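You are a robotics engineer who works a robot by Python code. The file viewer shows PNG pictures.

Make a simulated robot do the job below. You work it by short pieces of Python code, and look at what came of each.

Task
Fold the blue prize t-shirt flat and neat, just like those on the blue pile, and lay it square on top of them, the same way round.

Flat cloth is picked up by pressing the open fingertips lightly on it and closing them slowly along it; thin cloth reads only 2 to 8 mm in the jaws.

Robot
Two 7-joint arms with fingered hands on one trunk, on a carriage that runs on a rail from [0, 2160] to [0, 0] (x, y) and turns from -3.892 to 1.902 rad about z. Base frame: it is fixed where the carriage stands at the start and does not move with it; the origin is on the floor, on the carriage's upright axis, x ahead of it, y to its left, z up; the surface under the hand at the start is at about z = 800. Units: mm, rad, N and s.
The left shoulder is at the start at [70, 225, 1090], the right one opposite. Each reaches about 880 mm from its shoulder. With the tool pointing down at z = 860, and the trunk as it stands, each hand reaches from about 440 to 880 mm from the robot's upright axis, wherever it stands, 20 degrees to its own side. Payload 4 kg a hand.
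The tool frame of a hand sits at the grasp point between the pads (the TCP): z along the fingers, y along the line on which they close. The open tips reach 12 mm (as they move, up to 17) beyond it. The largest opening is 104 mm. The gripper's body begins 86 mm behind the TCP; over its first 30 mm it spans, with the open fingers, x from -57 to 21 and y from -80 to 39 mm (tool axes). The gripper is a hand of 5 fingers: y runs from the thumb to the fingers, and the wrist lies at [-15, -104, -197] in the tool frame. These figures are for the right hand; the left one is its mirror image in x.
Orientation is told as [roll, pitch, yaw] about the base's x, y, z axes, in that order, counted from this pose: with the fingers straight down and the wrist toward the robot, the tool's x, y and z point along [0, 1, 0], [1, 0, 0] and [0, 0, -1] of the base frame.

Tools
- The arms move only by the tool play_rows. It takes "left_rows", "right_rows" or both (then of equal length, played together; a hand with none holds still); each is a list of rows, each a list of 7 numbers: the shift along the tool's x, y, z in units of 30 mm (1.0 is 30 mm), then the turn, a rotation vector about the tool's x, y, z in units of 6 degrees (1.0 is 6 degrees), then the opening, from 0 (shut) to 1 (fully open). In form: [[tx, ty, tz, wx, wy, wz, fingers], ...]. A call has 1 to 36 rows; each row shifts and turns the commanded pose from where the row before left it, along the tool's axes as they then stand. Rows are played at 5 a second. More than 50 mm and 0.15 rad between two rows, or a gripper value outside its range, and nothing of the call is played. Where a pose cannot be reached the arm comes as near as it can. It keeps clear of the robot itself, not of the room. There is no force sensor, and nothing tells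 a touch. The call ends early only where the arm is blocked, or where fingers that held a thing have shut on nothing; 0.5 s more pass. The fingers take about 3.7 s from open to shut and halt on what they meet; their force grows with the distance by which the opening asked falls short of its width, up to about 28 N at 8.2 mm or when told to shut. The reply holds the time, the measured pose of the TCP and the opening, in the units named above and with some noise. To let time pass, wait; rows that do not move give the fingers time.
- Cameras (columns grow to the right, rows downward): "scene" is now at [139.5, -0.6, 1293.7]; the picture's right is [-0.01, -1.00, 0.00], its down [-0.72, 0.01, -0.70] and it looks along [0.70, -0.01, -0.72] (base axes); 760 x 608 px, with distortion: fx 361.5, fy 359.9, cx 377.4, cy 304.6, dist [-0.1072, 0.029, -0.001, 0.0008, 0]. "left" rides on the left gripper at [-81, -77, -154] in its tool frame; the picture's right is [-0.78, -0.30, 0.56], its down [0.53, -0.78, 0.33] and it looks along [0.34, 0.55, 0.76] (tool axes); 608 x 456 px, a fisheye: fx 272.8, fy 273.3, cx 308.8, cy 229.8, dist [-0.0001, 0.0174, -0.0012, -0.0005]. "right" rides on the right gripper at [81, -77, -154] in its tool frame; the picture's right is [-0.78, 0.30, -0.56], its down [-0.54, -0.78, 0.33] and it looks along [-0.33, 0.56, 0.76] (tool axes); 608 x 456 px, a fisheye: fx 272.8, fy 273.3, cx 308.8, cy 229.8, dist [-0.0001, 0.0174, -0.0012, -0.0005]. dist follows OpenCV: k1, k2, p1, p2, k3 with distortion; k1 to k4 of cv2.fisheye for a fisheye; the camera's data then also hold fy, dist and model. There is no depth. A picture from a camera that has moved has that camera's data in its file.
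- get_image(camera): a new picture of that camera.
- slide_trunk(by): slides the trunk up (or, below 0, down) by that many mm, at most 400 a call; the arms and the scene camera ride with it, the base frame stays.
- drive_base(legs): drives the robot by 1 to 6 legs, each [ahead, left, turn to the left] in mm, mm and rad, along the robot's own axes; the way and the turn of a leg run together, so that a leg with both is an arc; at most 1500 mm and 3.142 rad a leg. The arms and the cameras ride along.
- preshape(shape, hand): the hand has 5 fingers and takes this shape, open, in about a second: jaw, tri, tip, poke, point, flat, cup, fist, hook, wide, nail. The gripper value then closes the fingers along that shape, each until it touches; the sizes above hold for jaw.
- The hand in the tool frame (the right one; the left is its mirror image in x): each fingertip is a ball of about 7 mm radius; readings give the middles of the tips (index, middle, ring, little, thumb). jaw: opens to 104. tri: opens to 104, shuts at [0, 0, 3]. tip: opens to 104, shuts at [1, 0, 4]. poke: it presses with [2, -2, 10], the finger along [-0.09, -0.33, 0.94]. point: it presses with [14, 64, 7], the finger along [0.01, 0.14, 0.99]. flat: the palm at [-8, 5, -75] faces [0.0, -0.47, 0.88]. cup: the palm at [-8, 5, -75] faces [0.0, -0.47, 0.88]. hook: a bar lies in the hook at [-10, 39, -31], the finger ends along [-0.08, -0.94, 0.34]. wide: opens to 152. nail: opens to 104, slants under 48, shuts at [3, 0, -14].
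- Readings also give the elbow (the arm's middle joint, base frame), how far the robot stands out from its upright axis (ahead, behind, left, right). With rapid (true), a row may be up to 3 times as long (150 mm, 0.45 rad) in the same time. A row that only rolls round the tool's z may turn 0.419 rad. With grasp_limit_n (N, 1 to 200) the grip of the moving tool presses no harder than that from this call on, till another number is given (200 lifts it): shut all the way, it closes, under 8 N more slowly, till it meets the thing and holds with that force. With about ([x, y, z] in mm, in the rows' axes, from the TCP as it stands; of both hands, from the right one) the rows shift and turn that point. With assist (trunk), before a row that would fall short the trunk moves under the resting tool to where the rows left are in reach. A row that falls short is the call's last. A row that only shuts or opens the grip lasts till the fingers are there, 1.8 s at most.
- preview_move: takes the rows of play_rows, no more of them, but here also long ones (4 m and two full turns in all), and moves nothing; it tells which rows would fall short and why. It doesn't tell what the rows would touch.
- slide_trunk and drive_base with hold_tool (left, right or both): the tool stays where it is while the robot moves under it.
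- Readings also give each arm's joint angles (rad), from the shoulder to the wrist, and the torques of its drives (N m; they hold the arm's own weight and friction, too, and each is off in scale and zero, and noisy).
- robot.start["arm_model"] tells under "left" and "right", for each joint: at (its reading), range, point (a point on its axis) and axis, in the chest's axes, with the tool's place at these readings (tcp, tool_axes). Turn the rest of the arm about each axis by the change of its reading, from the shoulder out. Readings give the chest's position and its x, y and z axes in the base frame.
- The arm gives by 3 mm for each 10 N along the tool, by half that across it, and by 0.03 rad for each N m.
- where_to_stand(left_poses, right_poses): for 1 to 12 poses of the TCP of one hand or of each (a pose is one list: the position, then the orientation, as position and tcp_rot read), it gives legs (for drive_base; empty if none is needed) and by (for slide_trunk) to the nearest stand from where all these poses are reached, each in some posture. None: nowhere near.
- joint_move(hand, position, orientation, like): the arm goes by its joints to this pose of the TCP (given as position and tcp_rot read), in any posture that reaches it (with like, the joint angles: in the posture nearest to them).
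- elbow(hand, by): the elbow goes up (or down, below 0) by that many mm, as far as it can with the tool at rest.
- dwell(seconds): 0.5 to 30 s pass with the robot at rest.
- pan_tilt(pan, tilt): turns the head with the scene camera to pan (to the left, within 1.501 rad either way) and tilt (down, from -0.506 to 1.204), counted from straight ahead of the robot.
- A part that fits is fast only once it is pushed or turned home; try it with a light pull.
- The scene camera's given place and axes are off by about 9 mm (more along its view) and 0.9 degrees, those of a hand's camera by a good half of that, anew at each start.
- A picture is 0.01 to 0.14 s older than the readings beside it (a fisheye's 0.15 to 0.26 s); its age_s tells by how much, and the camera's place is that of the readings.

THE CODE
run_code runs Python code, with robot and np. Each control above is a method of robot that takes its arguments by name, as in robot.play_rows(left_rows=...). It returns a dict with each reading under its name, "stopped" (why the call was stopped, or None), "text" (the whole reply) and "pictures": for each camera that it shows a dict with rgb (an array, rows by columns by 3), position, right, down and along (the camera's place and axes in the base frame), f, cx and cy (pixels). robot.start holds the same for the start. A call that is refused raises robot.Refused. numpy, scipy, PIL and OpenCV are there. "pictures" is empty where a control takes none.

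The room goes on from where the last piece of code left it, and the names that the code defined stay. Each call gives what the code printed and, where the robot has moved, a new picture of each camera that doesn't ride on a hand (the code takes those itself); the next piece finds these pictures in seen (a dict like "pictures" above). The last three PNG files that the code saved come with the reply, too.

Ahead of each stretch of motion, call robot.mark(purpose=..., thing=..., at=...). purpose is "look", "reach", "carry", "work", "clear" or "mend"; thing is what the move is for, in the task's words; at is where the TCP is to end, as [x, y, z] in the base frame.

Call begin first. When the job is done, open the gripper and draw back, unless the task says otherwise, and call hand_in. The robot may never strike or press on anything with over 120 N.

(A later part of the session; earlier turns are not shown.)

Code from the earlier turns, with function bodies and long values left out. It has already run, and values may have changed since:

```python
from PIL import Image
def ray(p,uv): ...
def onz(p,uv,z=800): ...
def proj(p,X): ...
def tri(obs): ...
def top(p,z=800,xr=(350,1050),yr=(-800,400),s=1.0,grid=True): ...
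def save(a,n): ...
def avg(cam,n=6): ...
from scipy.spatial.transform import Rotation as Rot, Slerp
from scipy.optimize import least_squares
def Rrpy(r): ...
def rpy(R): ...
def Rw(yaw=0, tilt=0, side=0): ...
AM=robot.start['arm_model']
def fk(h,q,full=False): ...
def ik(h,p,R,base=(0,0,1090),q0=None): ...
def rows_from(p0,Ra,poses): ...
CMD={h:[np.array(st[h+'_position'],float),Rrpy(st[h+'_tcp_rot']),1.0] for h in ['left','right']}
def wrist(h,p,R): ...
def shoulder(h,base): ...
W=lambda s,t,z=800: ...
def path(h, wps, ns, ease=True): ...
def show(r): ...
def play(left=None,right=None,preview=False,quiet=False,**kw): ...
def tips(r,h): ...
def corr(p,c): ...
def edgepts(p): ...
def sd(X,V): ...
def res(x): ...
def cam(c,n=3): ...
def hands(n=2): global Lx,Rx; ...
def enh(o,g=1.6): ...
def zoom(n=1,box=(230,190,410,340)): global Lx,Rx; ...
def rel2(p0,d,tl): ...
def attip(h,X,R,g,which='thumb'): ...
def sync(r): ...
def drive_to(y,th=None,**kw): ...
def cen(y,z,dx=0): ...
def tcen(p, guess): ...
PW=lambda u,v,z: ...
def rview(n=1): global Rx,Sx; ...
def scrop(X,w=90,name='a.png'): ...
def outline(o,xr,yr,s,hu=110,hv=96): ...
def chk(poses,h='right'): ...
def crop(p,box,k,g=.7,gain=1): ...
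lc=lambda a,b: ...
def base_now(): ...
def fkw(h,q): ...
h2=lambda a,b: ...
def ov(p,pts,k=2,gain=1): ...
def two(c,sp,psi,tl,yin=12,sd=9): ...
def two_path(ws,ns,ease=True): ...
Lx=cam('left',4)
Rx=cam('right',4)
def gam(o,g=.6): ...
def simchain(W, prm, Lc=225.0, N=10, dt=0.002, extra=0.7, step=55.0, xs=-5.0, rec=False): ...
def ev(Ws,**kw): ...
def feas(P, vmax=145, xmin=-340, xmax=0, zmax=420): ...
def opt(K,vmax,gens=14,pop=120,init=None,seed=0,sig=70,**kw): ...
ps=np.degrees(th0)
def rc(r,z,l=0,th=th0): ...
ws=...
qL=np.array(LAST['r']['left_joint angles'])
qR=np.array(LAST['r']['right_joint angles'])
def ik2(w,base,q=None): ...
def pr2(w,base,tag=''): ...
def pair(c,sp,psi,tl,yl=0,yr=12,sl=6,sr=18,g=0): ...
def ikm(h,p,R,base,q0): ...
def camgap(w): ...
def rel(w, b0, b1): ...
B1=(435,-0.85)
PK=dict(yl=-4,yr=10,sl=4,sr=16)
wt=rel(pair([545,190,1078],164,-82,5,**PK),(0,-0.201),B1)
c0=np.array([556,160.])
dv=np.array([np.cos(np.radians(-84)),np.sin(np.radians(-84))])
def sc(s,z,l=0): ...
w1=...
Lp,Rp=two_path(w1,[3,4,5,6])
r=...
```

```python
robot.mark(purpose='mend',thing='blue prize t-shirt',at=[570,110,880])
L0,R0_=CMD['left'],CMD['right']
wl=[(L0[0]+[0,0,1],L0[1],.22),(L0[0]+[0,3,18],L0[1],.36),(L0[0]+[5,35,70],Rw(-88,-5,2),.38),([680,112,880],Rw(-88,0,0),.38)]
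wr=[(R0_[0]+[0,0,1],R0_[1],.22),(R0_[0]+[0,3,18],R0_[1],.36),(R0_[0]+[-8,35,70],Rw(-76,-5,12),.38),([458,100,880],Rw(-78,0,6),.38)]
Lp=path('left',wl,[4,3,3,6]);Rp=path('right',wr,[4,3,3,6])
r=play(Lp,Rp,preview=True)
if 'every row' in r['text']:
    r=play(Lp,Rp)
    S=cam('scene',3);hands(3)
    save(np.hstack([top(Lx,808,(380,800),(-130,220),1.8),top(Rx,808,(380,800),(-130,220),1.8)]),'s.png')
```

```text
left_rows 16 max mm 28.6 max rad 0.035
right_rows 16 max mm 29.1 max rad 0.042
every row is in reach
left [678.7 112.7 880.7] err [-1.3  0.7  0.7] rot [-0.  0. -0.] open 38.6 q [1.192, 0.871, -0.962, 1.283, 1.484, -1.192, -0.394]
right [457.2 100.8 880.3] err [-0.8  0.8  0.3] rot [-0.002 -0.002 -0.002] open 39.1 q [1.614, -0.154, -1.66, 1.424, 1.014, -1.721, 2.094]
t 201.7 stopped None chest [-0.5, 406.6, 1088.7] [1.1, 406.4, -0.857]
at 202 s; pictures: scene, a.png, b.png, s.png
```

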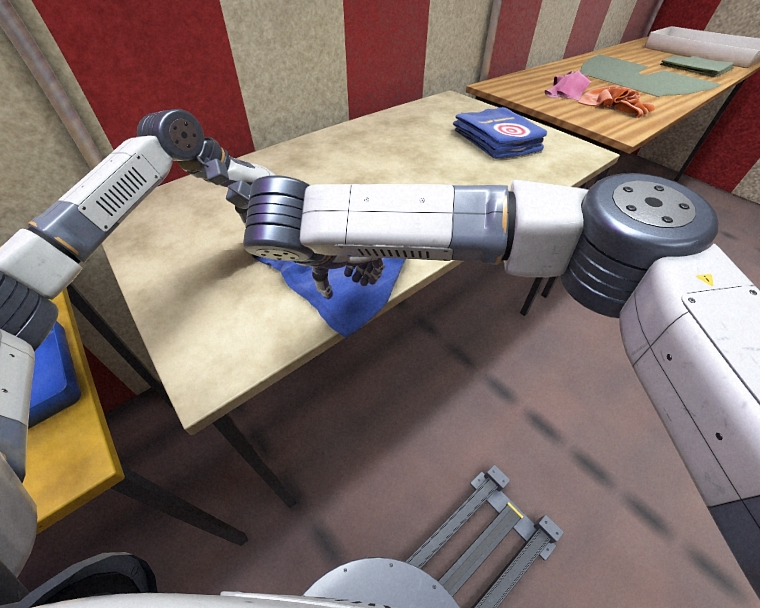

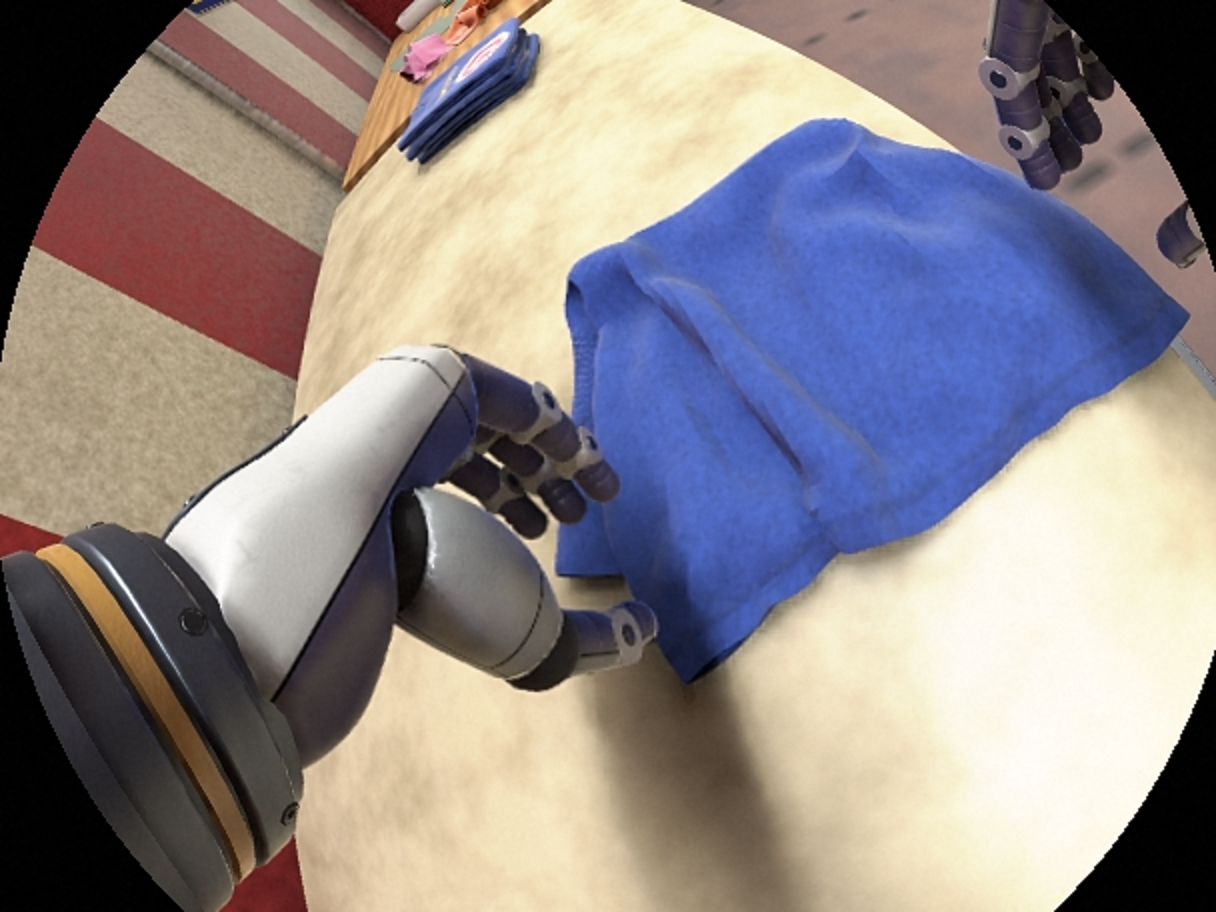

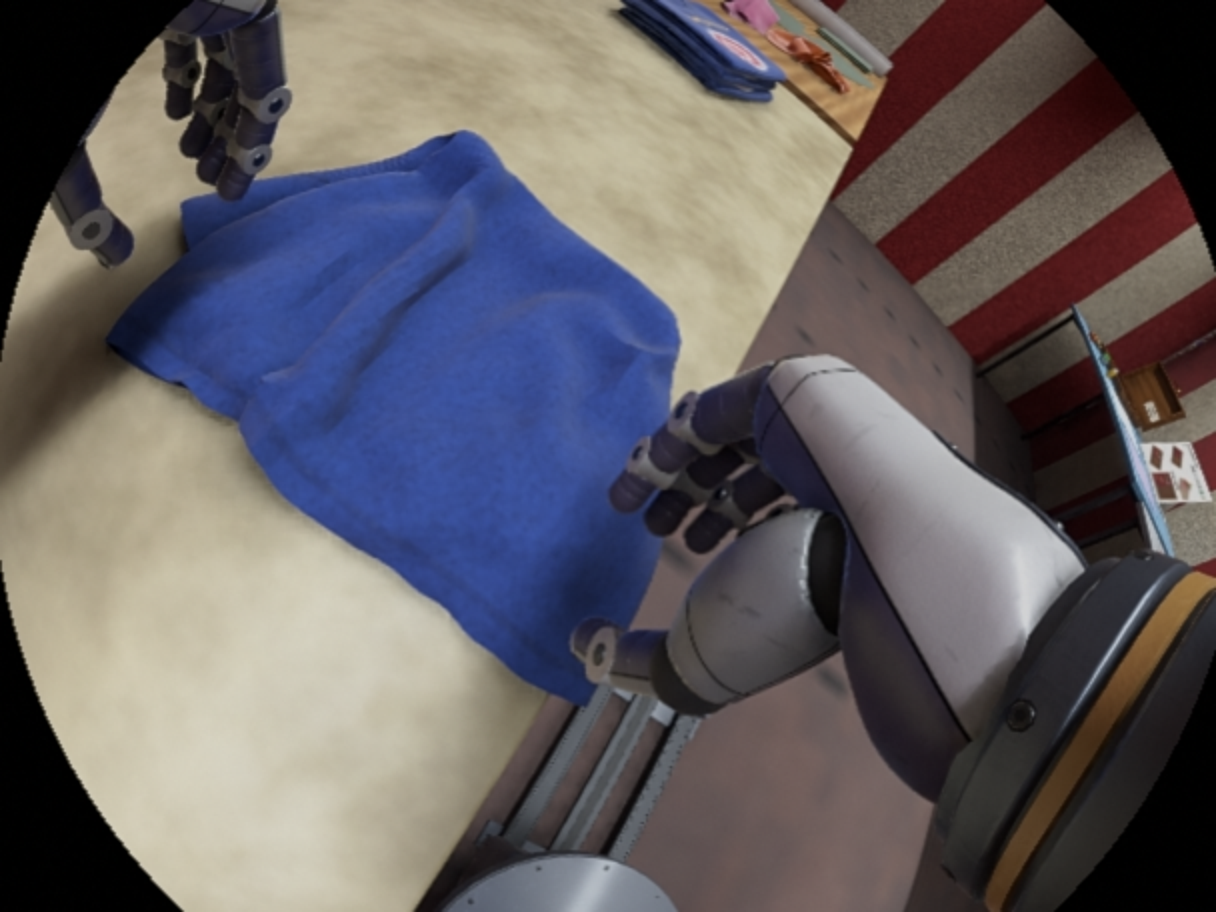

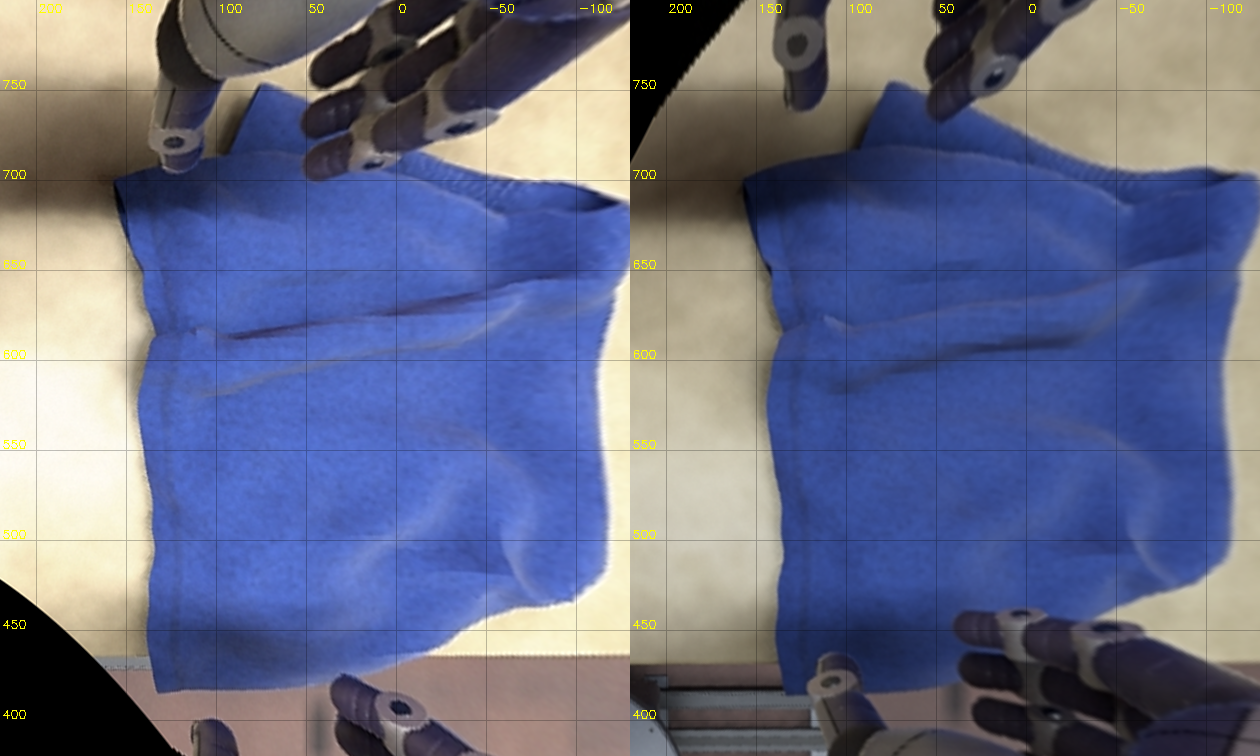

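```python
robot.mark(purpose='mend',thing='hem of the blue prize t-shirt',at=[570,117,811])
RL=Rw(-92,0,0);RR=Rw(-84,0,3)
pl=np.array([682,121,810.5]);pr=np.array([460,107,811.])
Lp=path('left',[(pl+[0,0,18],RL,.31),(pl,RL,.3)],[3,3]);Rp=path('right',[(pr+[0,0,18],RR,.31),(pr,RR,.3)],[3,3])
gs=np.linspace(.3,0,9)[1:].tolist()+[0,0]
Lp+=[(pl,RL,g) for g in gs];Rp+=[(pr,RR,g) for g in gs]
Lp+=[(pl+[0,-2*i,11*i],RL,0) for i in (1,2.2,3.5,4.2)];Rp+=[(pr+[1*i,-2*i,11*i],RR,0) for i in (1,2.2,3.5,4.2)]
r=play(Lp,Rp,preview=True)
if 'every row' in r['text']:
    r=play(Lp,Rp,grasp_limit_n=16);hands(2)
```

```text
left_rows 20 max mm 24.0 max rad 0.028
right_rows 20 max mm 23.5 max rad 0.048
every row is in reach
left [680.5 116.1 846.2] err [ -1.5   3.5 -10.5] rot [0.    0.    0.004] open 0.0 q [1.126, 0.853, -0.941, 1.236, 1.511, -1.164, -0.522]
right [461.5 101.7 846.8] err [ -2.7   3.1 -10.4] rot [-0.002  0.003  0.003] open 7.5 q [1.492, -0.229, -1.627, 1.283, 0.925, -1.808, 2.084]
t 206.9 stopped stopped in row 19 (left hand): the held thing left the tool; the commanded pose is now the measured one chest [-0.8, 406.8, 1089.4] [1.1, 406.4, -0.857]
at 207 s; pictures: scene, a.png, b.png
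```

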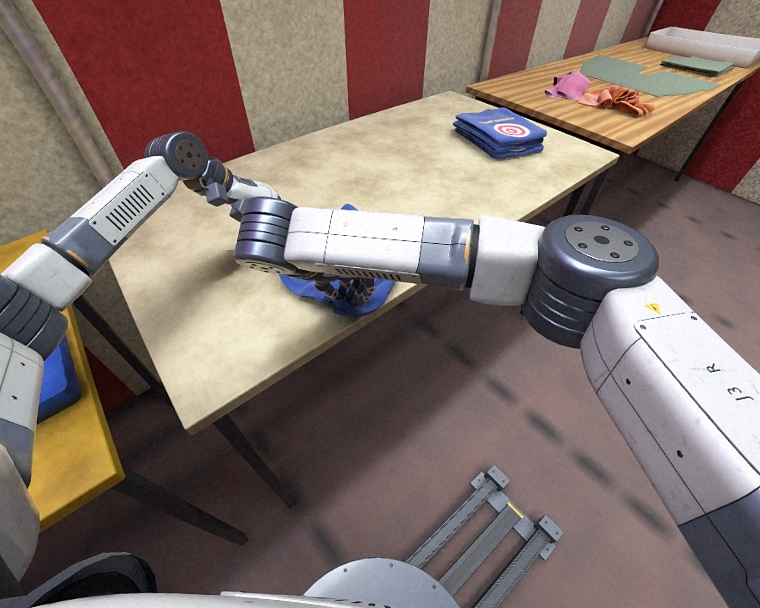

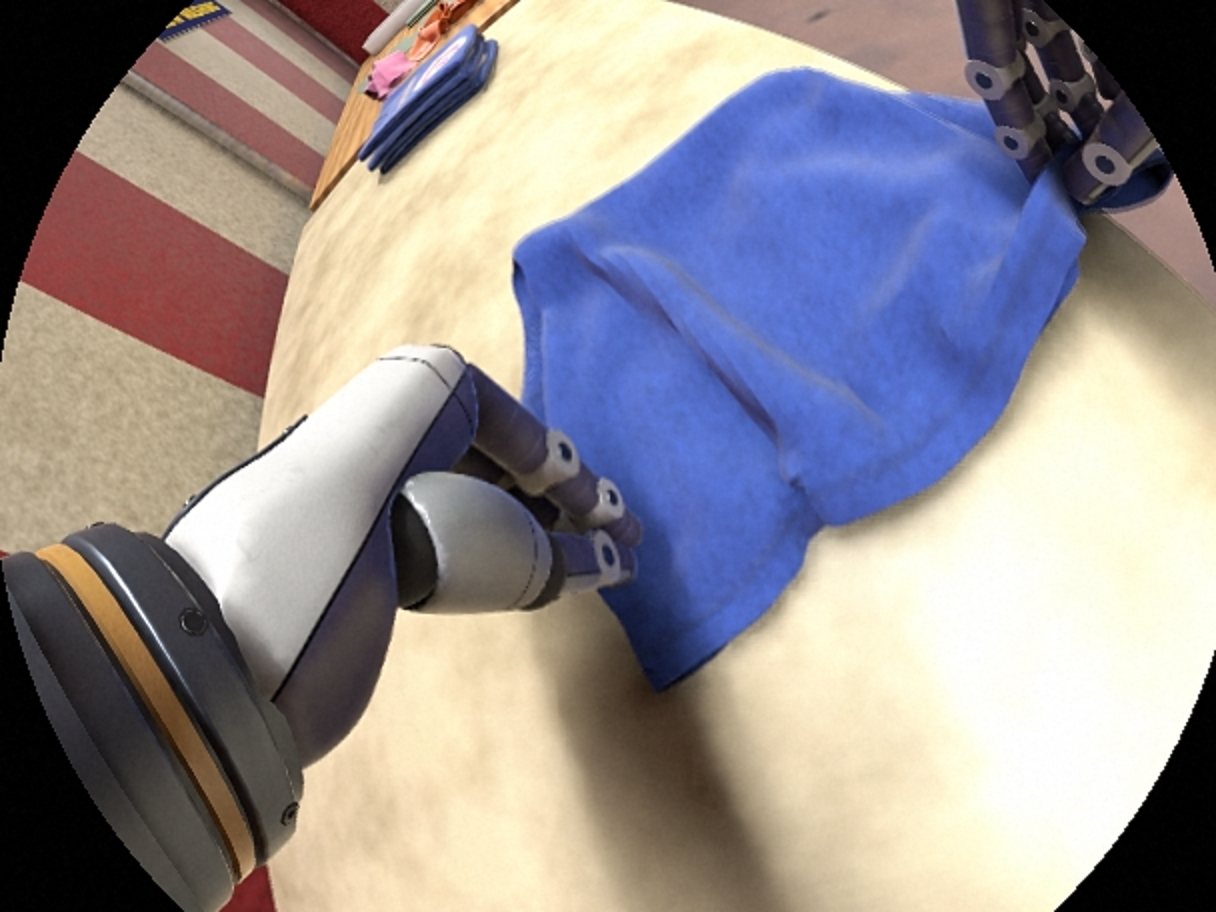

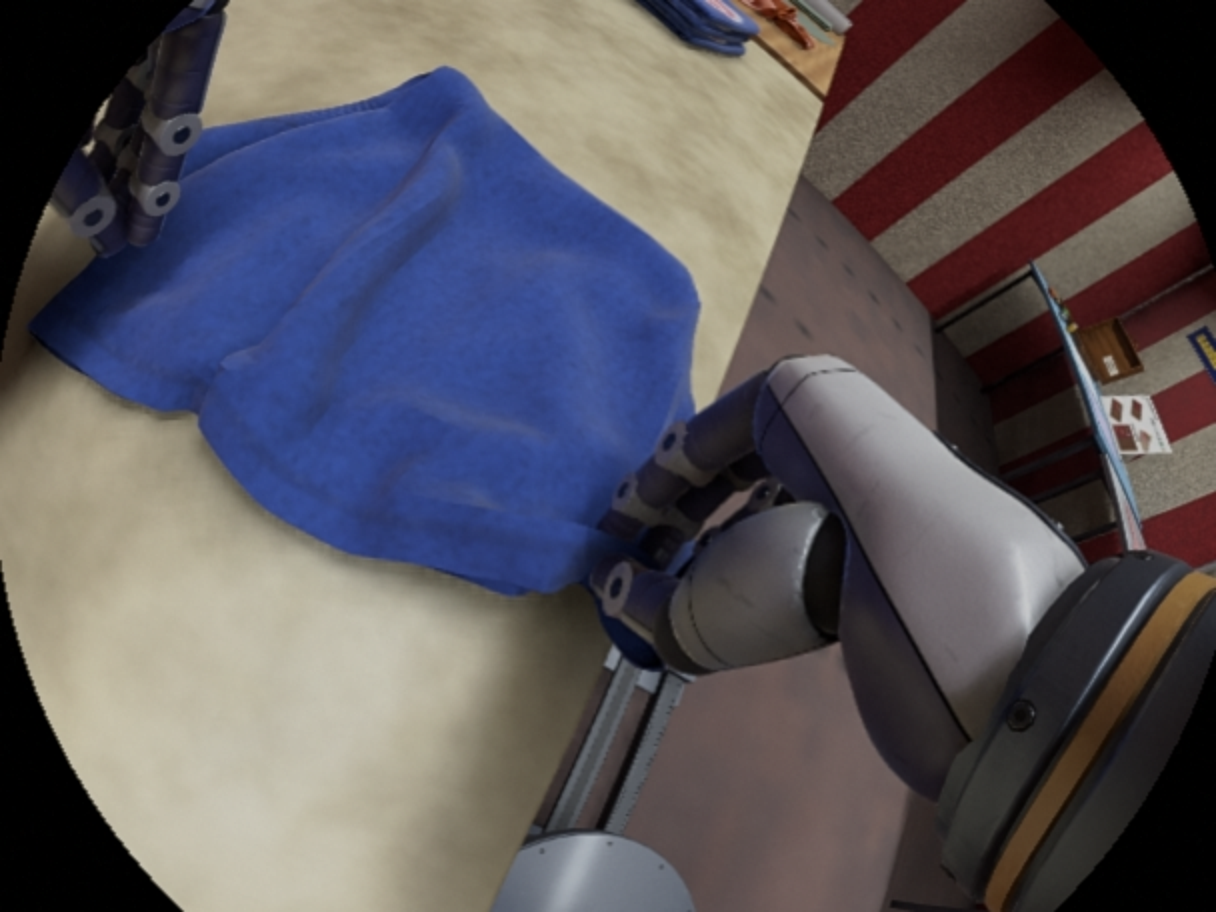

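```python
sync(r)
o=np.hstack([top(Lx,806,(580,780),(20,200),3.4),top(Rx,806,(580,780),(20,200),3.4)]);save(gam(o) if 0 else o,'s.png')
print(tri([(Lx,[(660/2,690/2)]),(Rx,[(32/2,328/2)])]))
print(tri([(Lx,[(820/2,528/2)]),(Rx,[(198/2,414/2)])]))
```

```text
left [680.5 116.1 846.2] err [0. 0. 0.] rot [0. 0. 0.] open 0.0 q [1.126, 0.853, -0.941, 1.236, 1.511, -1.164, -0.522]
right [461.5 101.7 846.8] err [0. 0. 0.] rot [0. 0. 0.] open 7.5 q [1.492, -0.229, -1.627, 1.283, 0.925, -1.808, 2.084]
t 206.9 stopped stopped in row 19 (left hand): the held thing left the tool; the commanded pose is now the measured one chest [-0.8, 406.8, 1089.4] [1.1, 406.4, -0.857]
(array([700.20710782, 162.78384706, 807.75124562]), [0.6454795260544144, 0.6454795260544078])
(array([616.44469483, 138.77922706, 805.51339445]), [0.2044474208131937, 0.20444742081312595])
at 207 s; pictures: s.png
```

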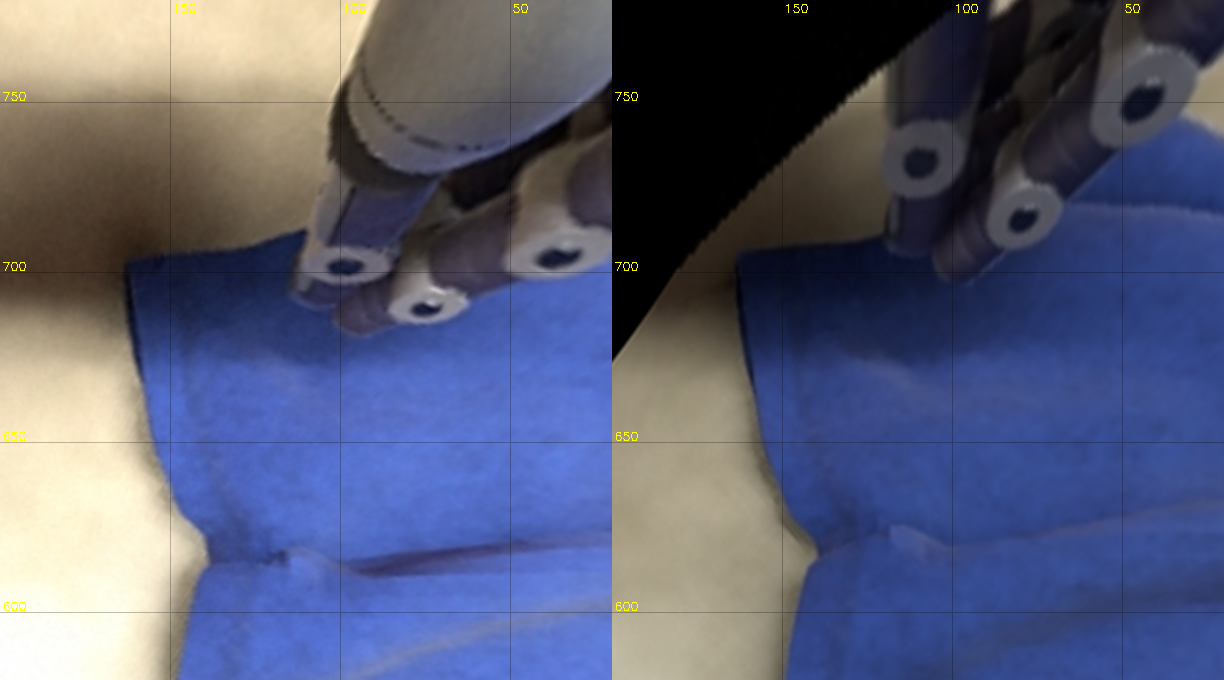

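```python
robot.mark(purpose='mend',thing='hem of the blue prize t-shirt',at=[677,119,810])
RL=Rw(-92,2,0);pl=np.array([677,119,809.8])
Lp=path('left',[(pl+[1,-1,30],RL,.2),(pl+[0,0,20],RL,.44),(pl,RL,.44)],[4,5,3])
Lp+=[(pl,RL,g) for g in np.linspace(.44,0,12)[1:].tolist()+[0,0]]
Lp+=[(pl+[0,-2*i,11*i],RL,0) for i in (.7,1.8,2.8,3.4)]
r=play(Lp,None,preview=True)
if 'every row' in r['text']:
    r=play(Lp,None,grasp_limit_n=16);hands(2)
```

```text
left_rows 29 max mm 12.3 max rad 0.01
every row is in reach
left [676.9 112.1 847.1] err [-0.1 -0.1 -0.1] rot [ 0.004 -0.004  0.004] open 7.5 q [1.1, 0.859, -0.915, 1.264, 1.508, -1.138, -0.518]
right [461.2 102.  847.1] err [-0.3  0.3  0.3] rot [-0.002 -0.     0.   ] open 7.0 q [1.494, -0.229, -1.627, 1.286, 0.925, -1.81, 2.086]
t 214.5 stopped None chest [-0.6, 406.9, 1089.4] [1.1, 406.4, -0.857]
at 214 s; pictures: scene, a.png, b.png
```

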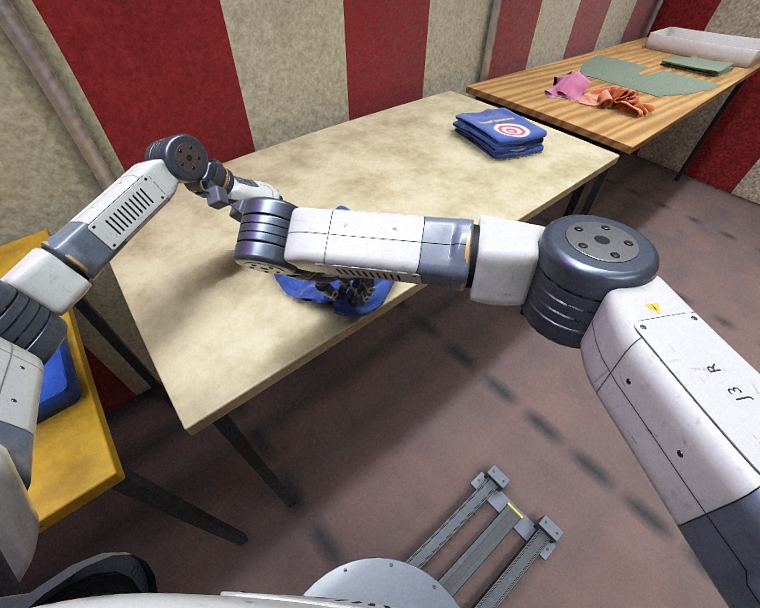

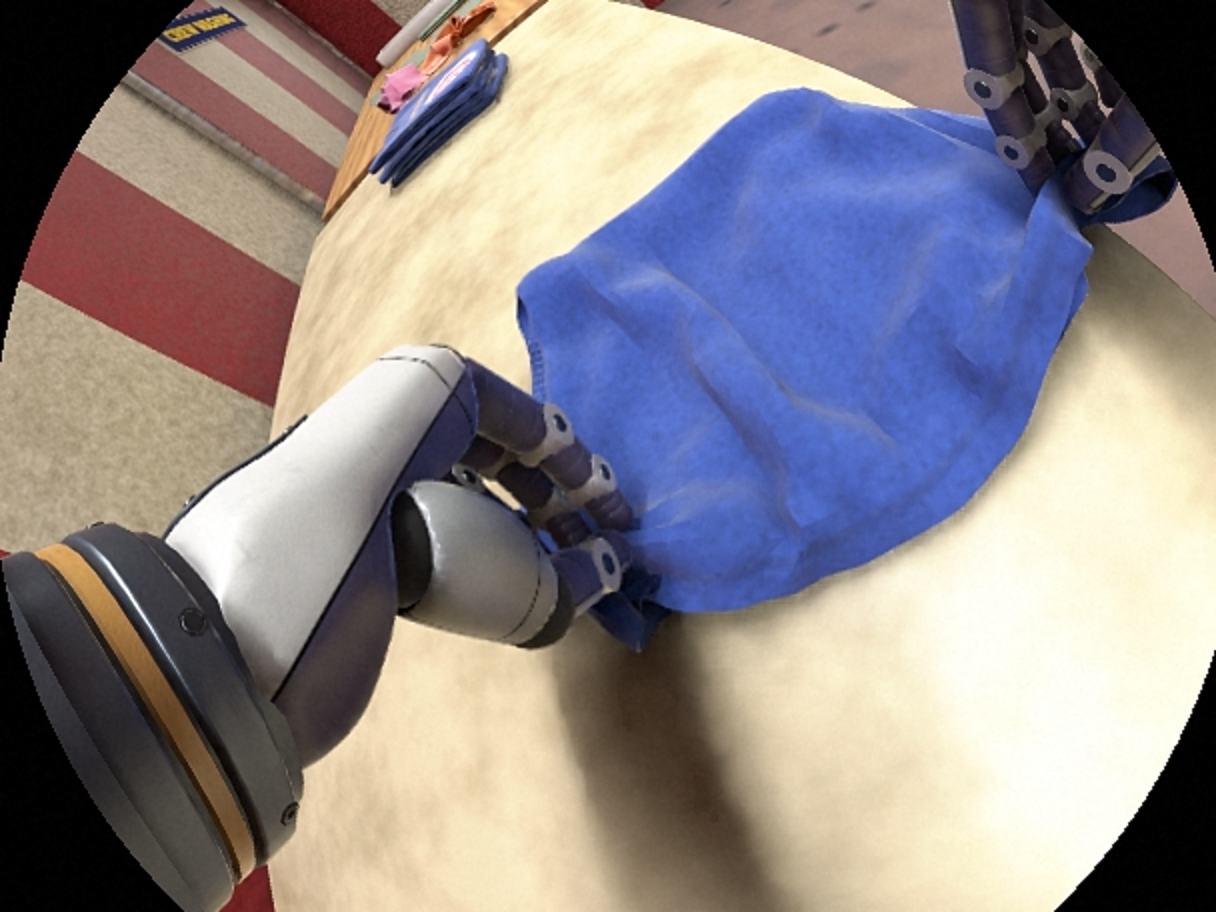

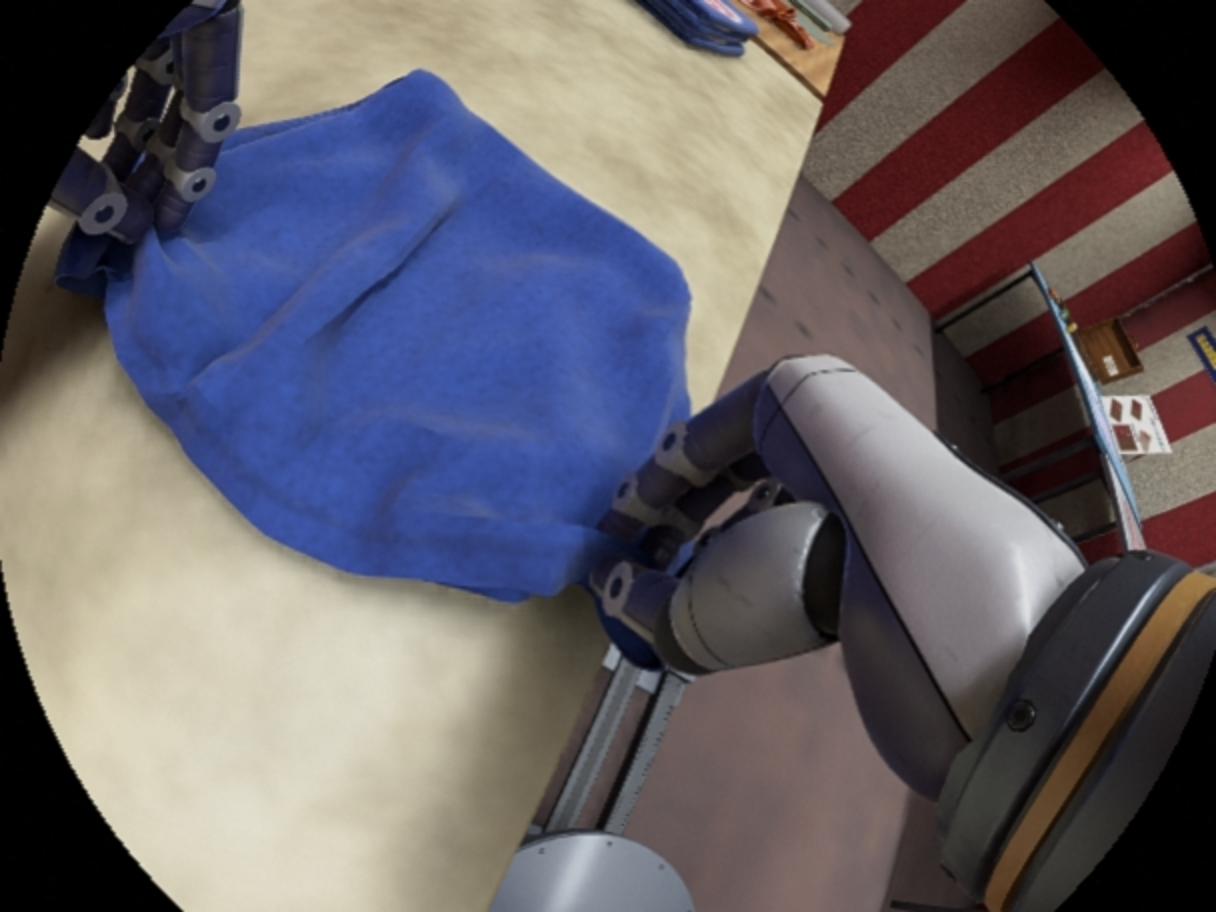

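```python
robot.mark(purpose='mend',thing='hem of the blue prize t-shirt',at=[590,-290,935])
Lp=path('left',[([696,80,935],Rw(-90,-3,0),0)],[5]);Rp=path('right',[([476,68,935],Rw(-80,-3,10),0)],[5])
r=play(Lp,Rp,preview=True)
if 'every row' in r['text']:
    r=play(Lp,Rp);hands(2);Lm,Rm=Lx,Rx
    Image.fromarray(np.hstack([Lx['rgb'],Rx['rgb']])).save('c.png')
    if r['stopped'] is None:
        r=drive_to(46)
        hands(2)
```

```text
left_rows 5 max mm 24.5 max rad 0.024
right_rows 5 max mm 24.5 max rad 0.039
every row is in reach
left [695.4  80.2 934.9] err [-0.6  0.2 -0.1] rot [-0.001 -0.002 -0.002] open 4.3 q [1.363, 0.7, -0.948, 1.025, 1.443, -1.363, -0.49]
right [475.3  67.8 935.4] err [-0.7 -0.2  0.4] rot [-0.001 -0.002 -0.002] open 7.0 q [1.653, -0.101, -1.538, 1.353, 1.035, -1.709, 2.002]
t 216.1 stopped None chest [-0.4, 407.0, 1089.0] [1.1, 406.4, -0.857]
left [ 696.1 -282.7  934.4] err [0. 0. 0.] rot [0. 0. 0.] open 4.3 q [1.363, 0.698, -0.948, 1.023, 1.443, -1.363, -0.492]
right [ 476.  -294.3  934.4] err [0. 0. 0.] rot [0. 0. 0.] open 7.0 q [1.653, -0.103, -1.539, 1.349, 1.033, -1.709, 2.002]
t 219.0 stopped None chest [0.2, 45.3, 1089.0] [1.0, 46.1, -0.859]
at 219 s; pictures: scene, c.png, a.png, b.png
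```

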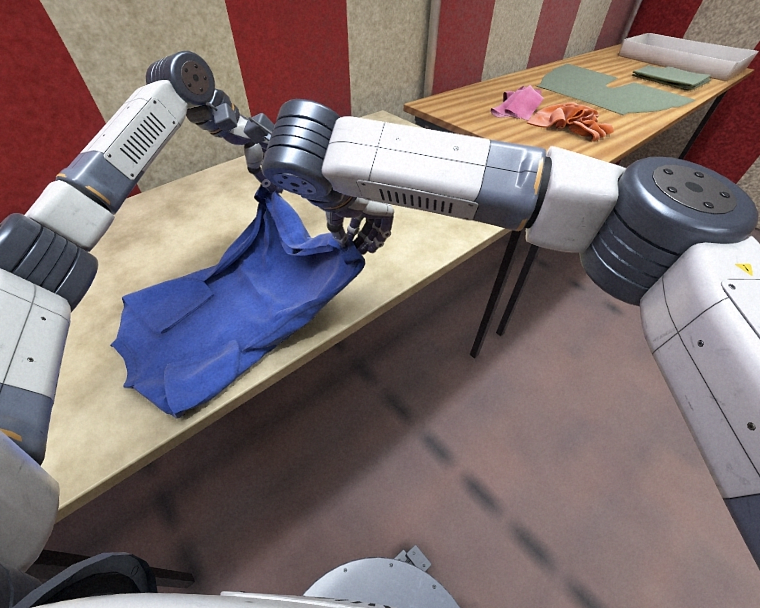

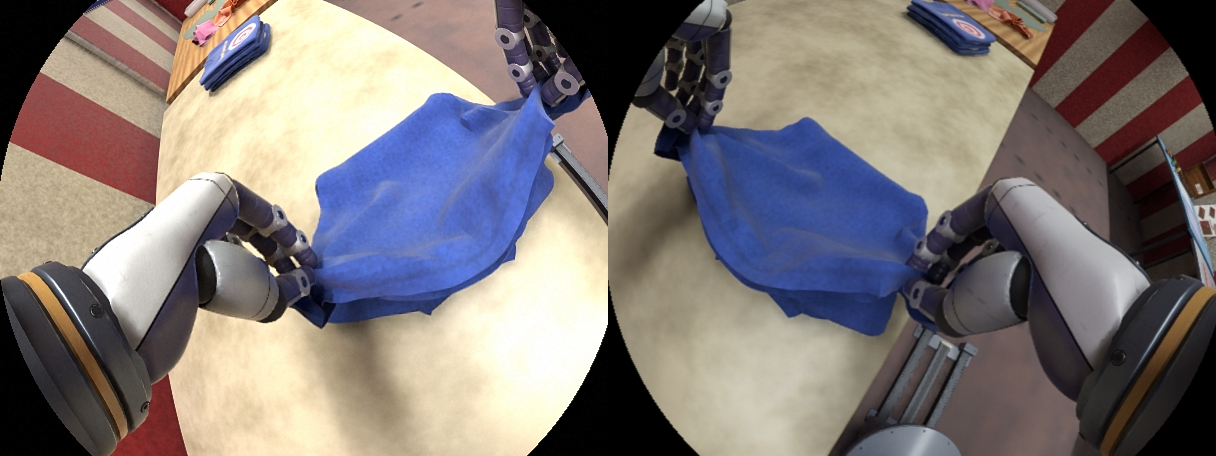

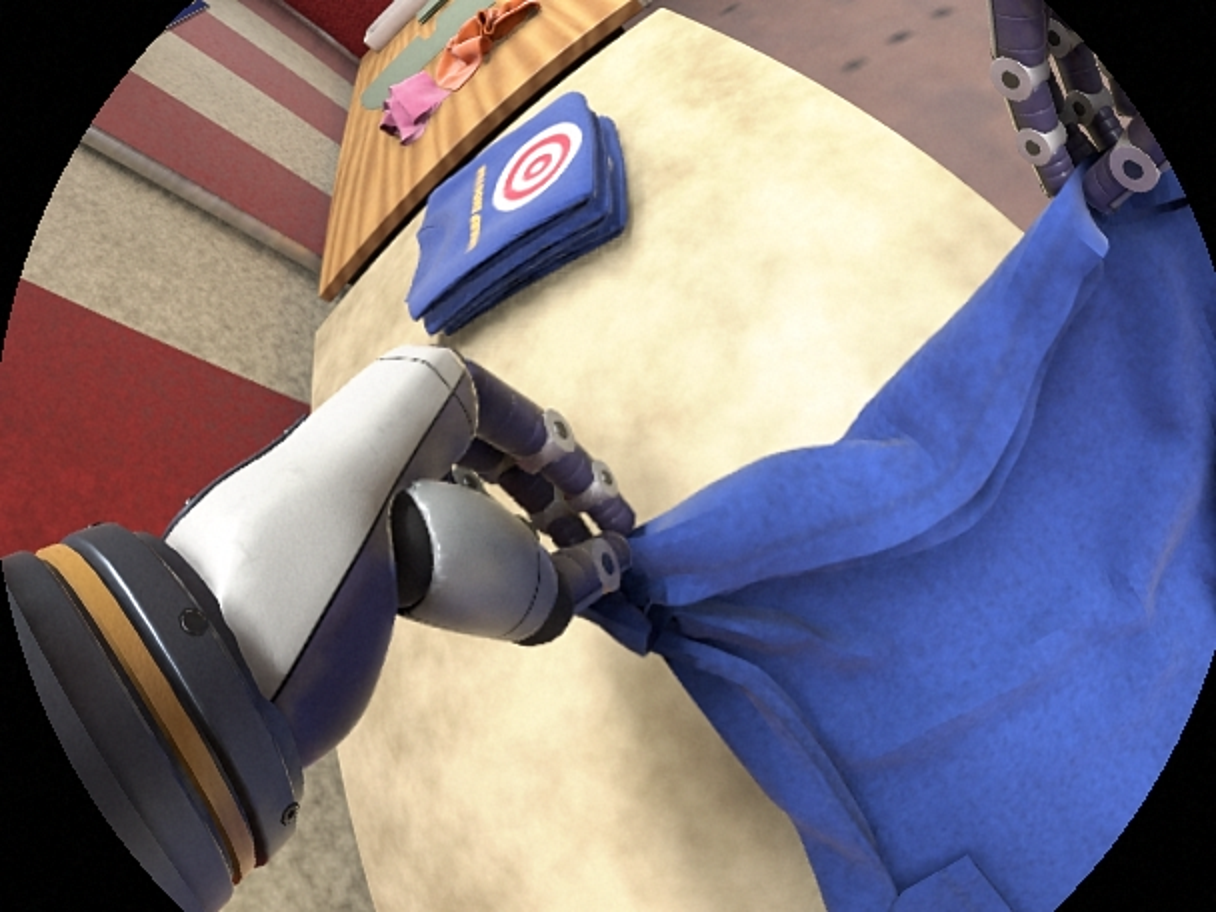

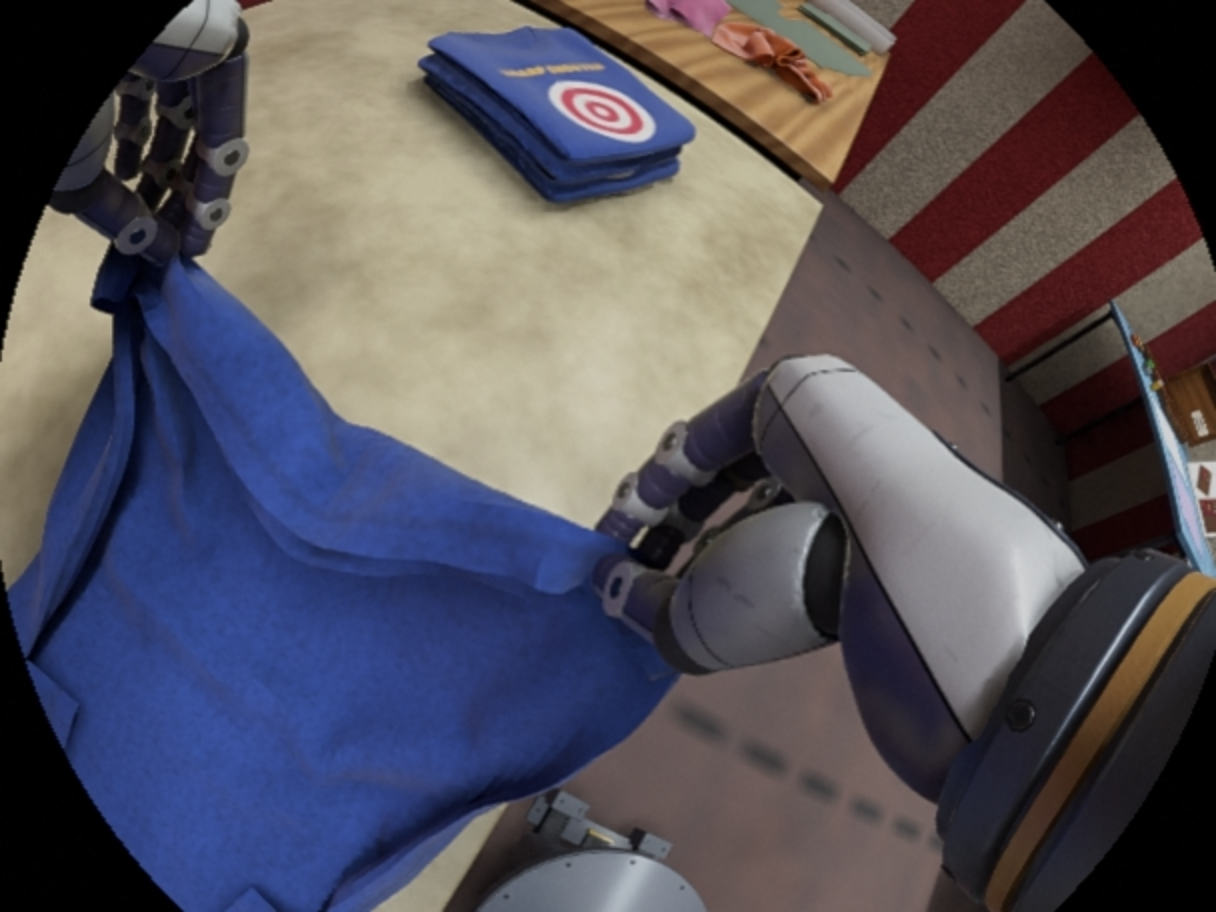

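```python
S=cam('scene',4)
save(top(S,806,(380,850),(-420,220),1.9),'s.png')
print(S['position'])
```

```text
[ 108.20208783  -47.84929777 1294.13438986]
at 219 s; pictures: s.png
```

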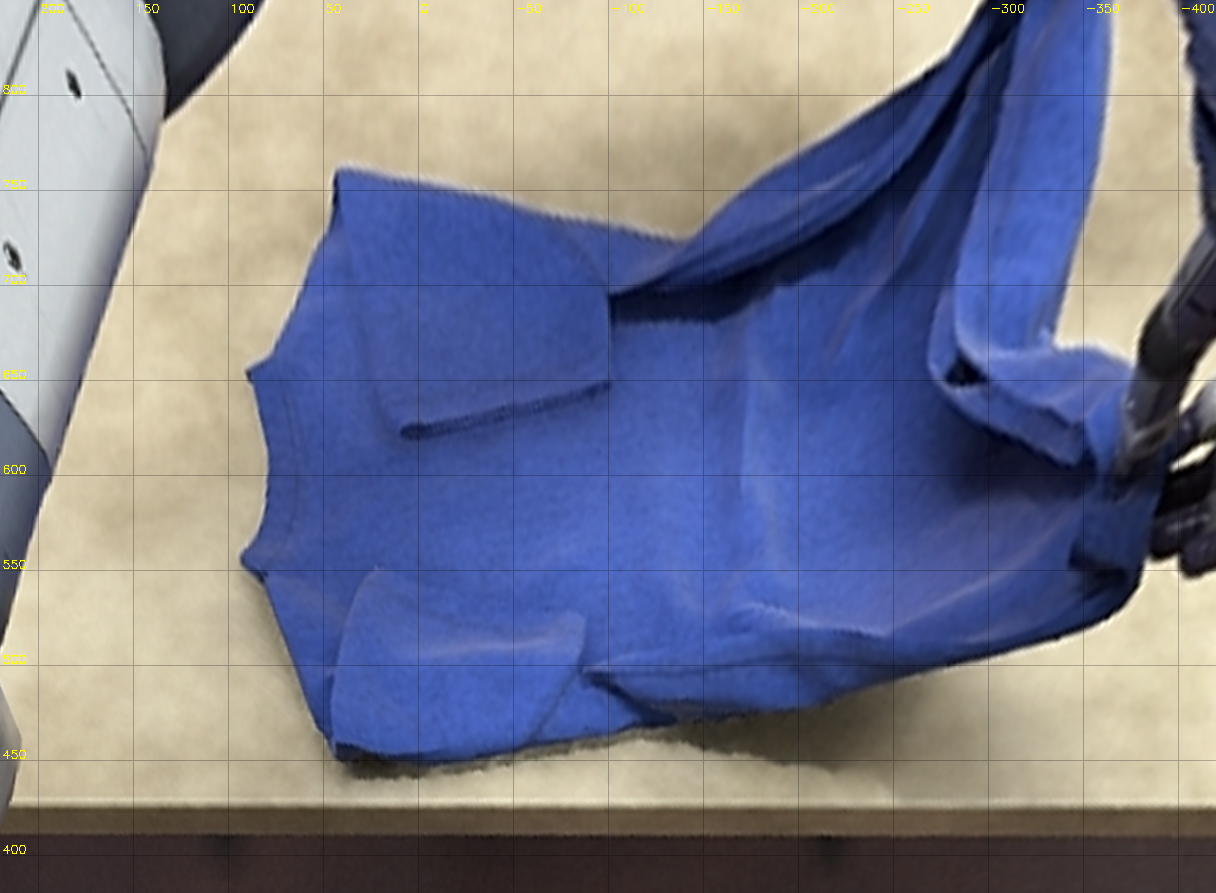

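```python
robot.mark(purpose='mend',thing='hem of the blue prize t-shirt',at=[611,-352,824])
Lp=path('left',[([722,-322,878],Rw(-82,0,0),0),([738,-350,824],Rw(-78,5,0),0)],[4,5]);Rp=path('right',[([482,-328,878],Rw(-80,0,6),0),([486,-355,824],Rw(-80,5,3),0)],[4,5])
r=play(Lp,Rp,preview=True)
if 'every row' in r['text']:
    r=play(Lp,Rp);hands(2);S=cam('scene',3)
    save(top(S,806,(380,850),(-440,160),1.9),'s.png')
```

```text
left_rows 9 max mm 22.1 max rad 0.046
right_rows 9 max mm 19.8 max rad 0.026
every row is in reach
left [ 737.8 -349.7  824.7] err [-0.2  0.3  0.7] rot [-0.004 -0.001 -0.006] open 2.9 q [1.237, 0.511, -0.916, 0.695, 1.365, -0.981, -0.536]
right [ 485.6 -354.2  824.4] err [-0.4  0.8  0.4] rot [-0.002  0.001  0.003] open 7.0 q [1.443, -0.15, -1.646, 1.147, 0.761, -1.634, 1.869]
t 221.5 stopped None chest [-0.1, 45.7, 1088.9] [1.0, 45.8, -0.859]
at 222 s; pictures: scene, a.png, b.png, s.png
```

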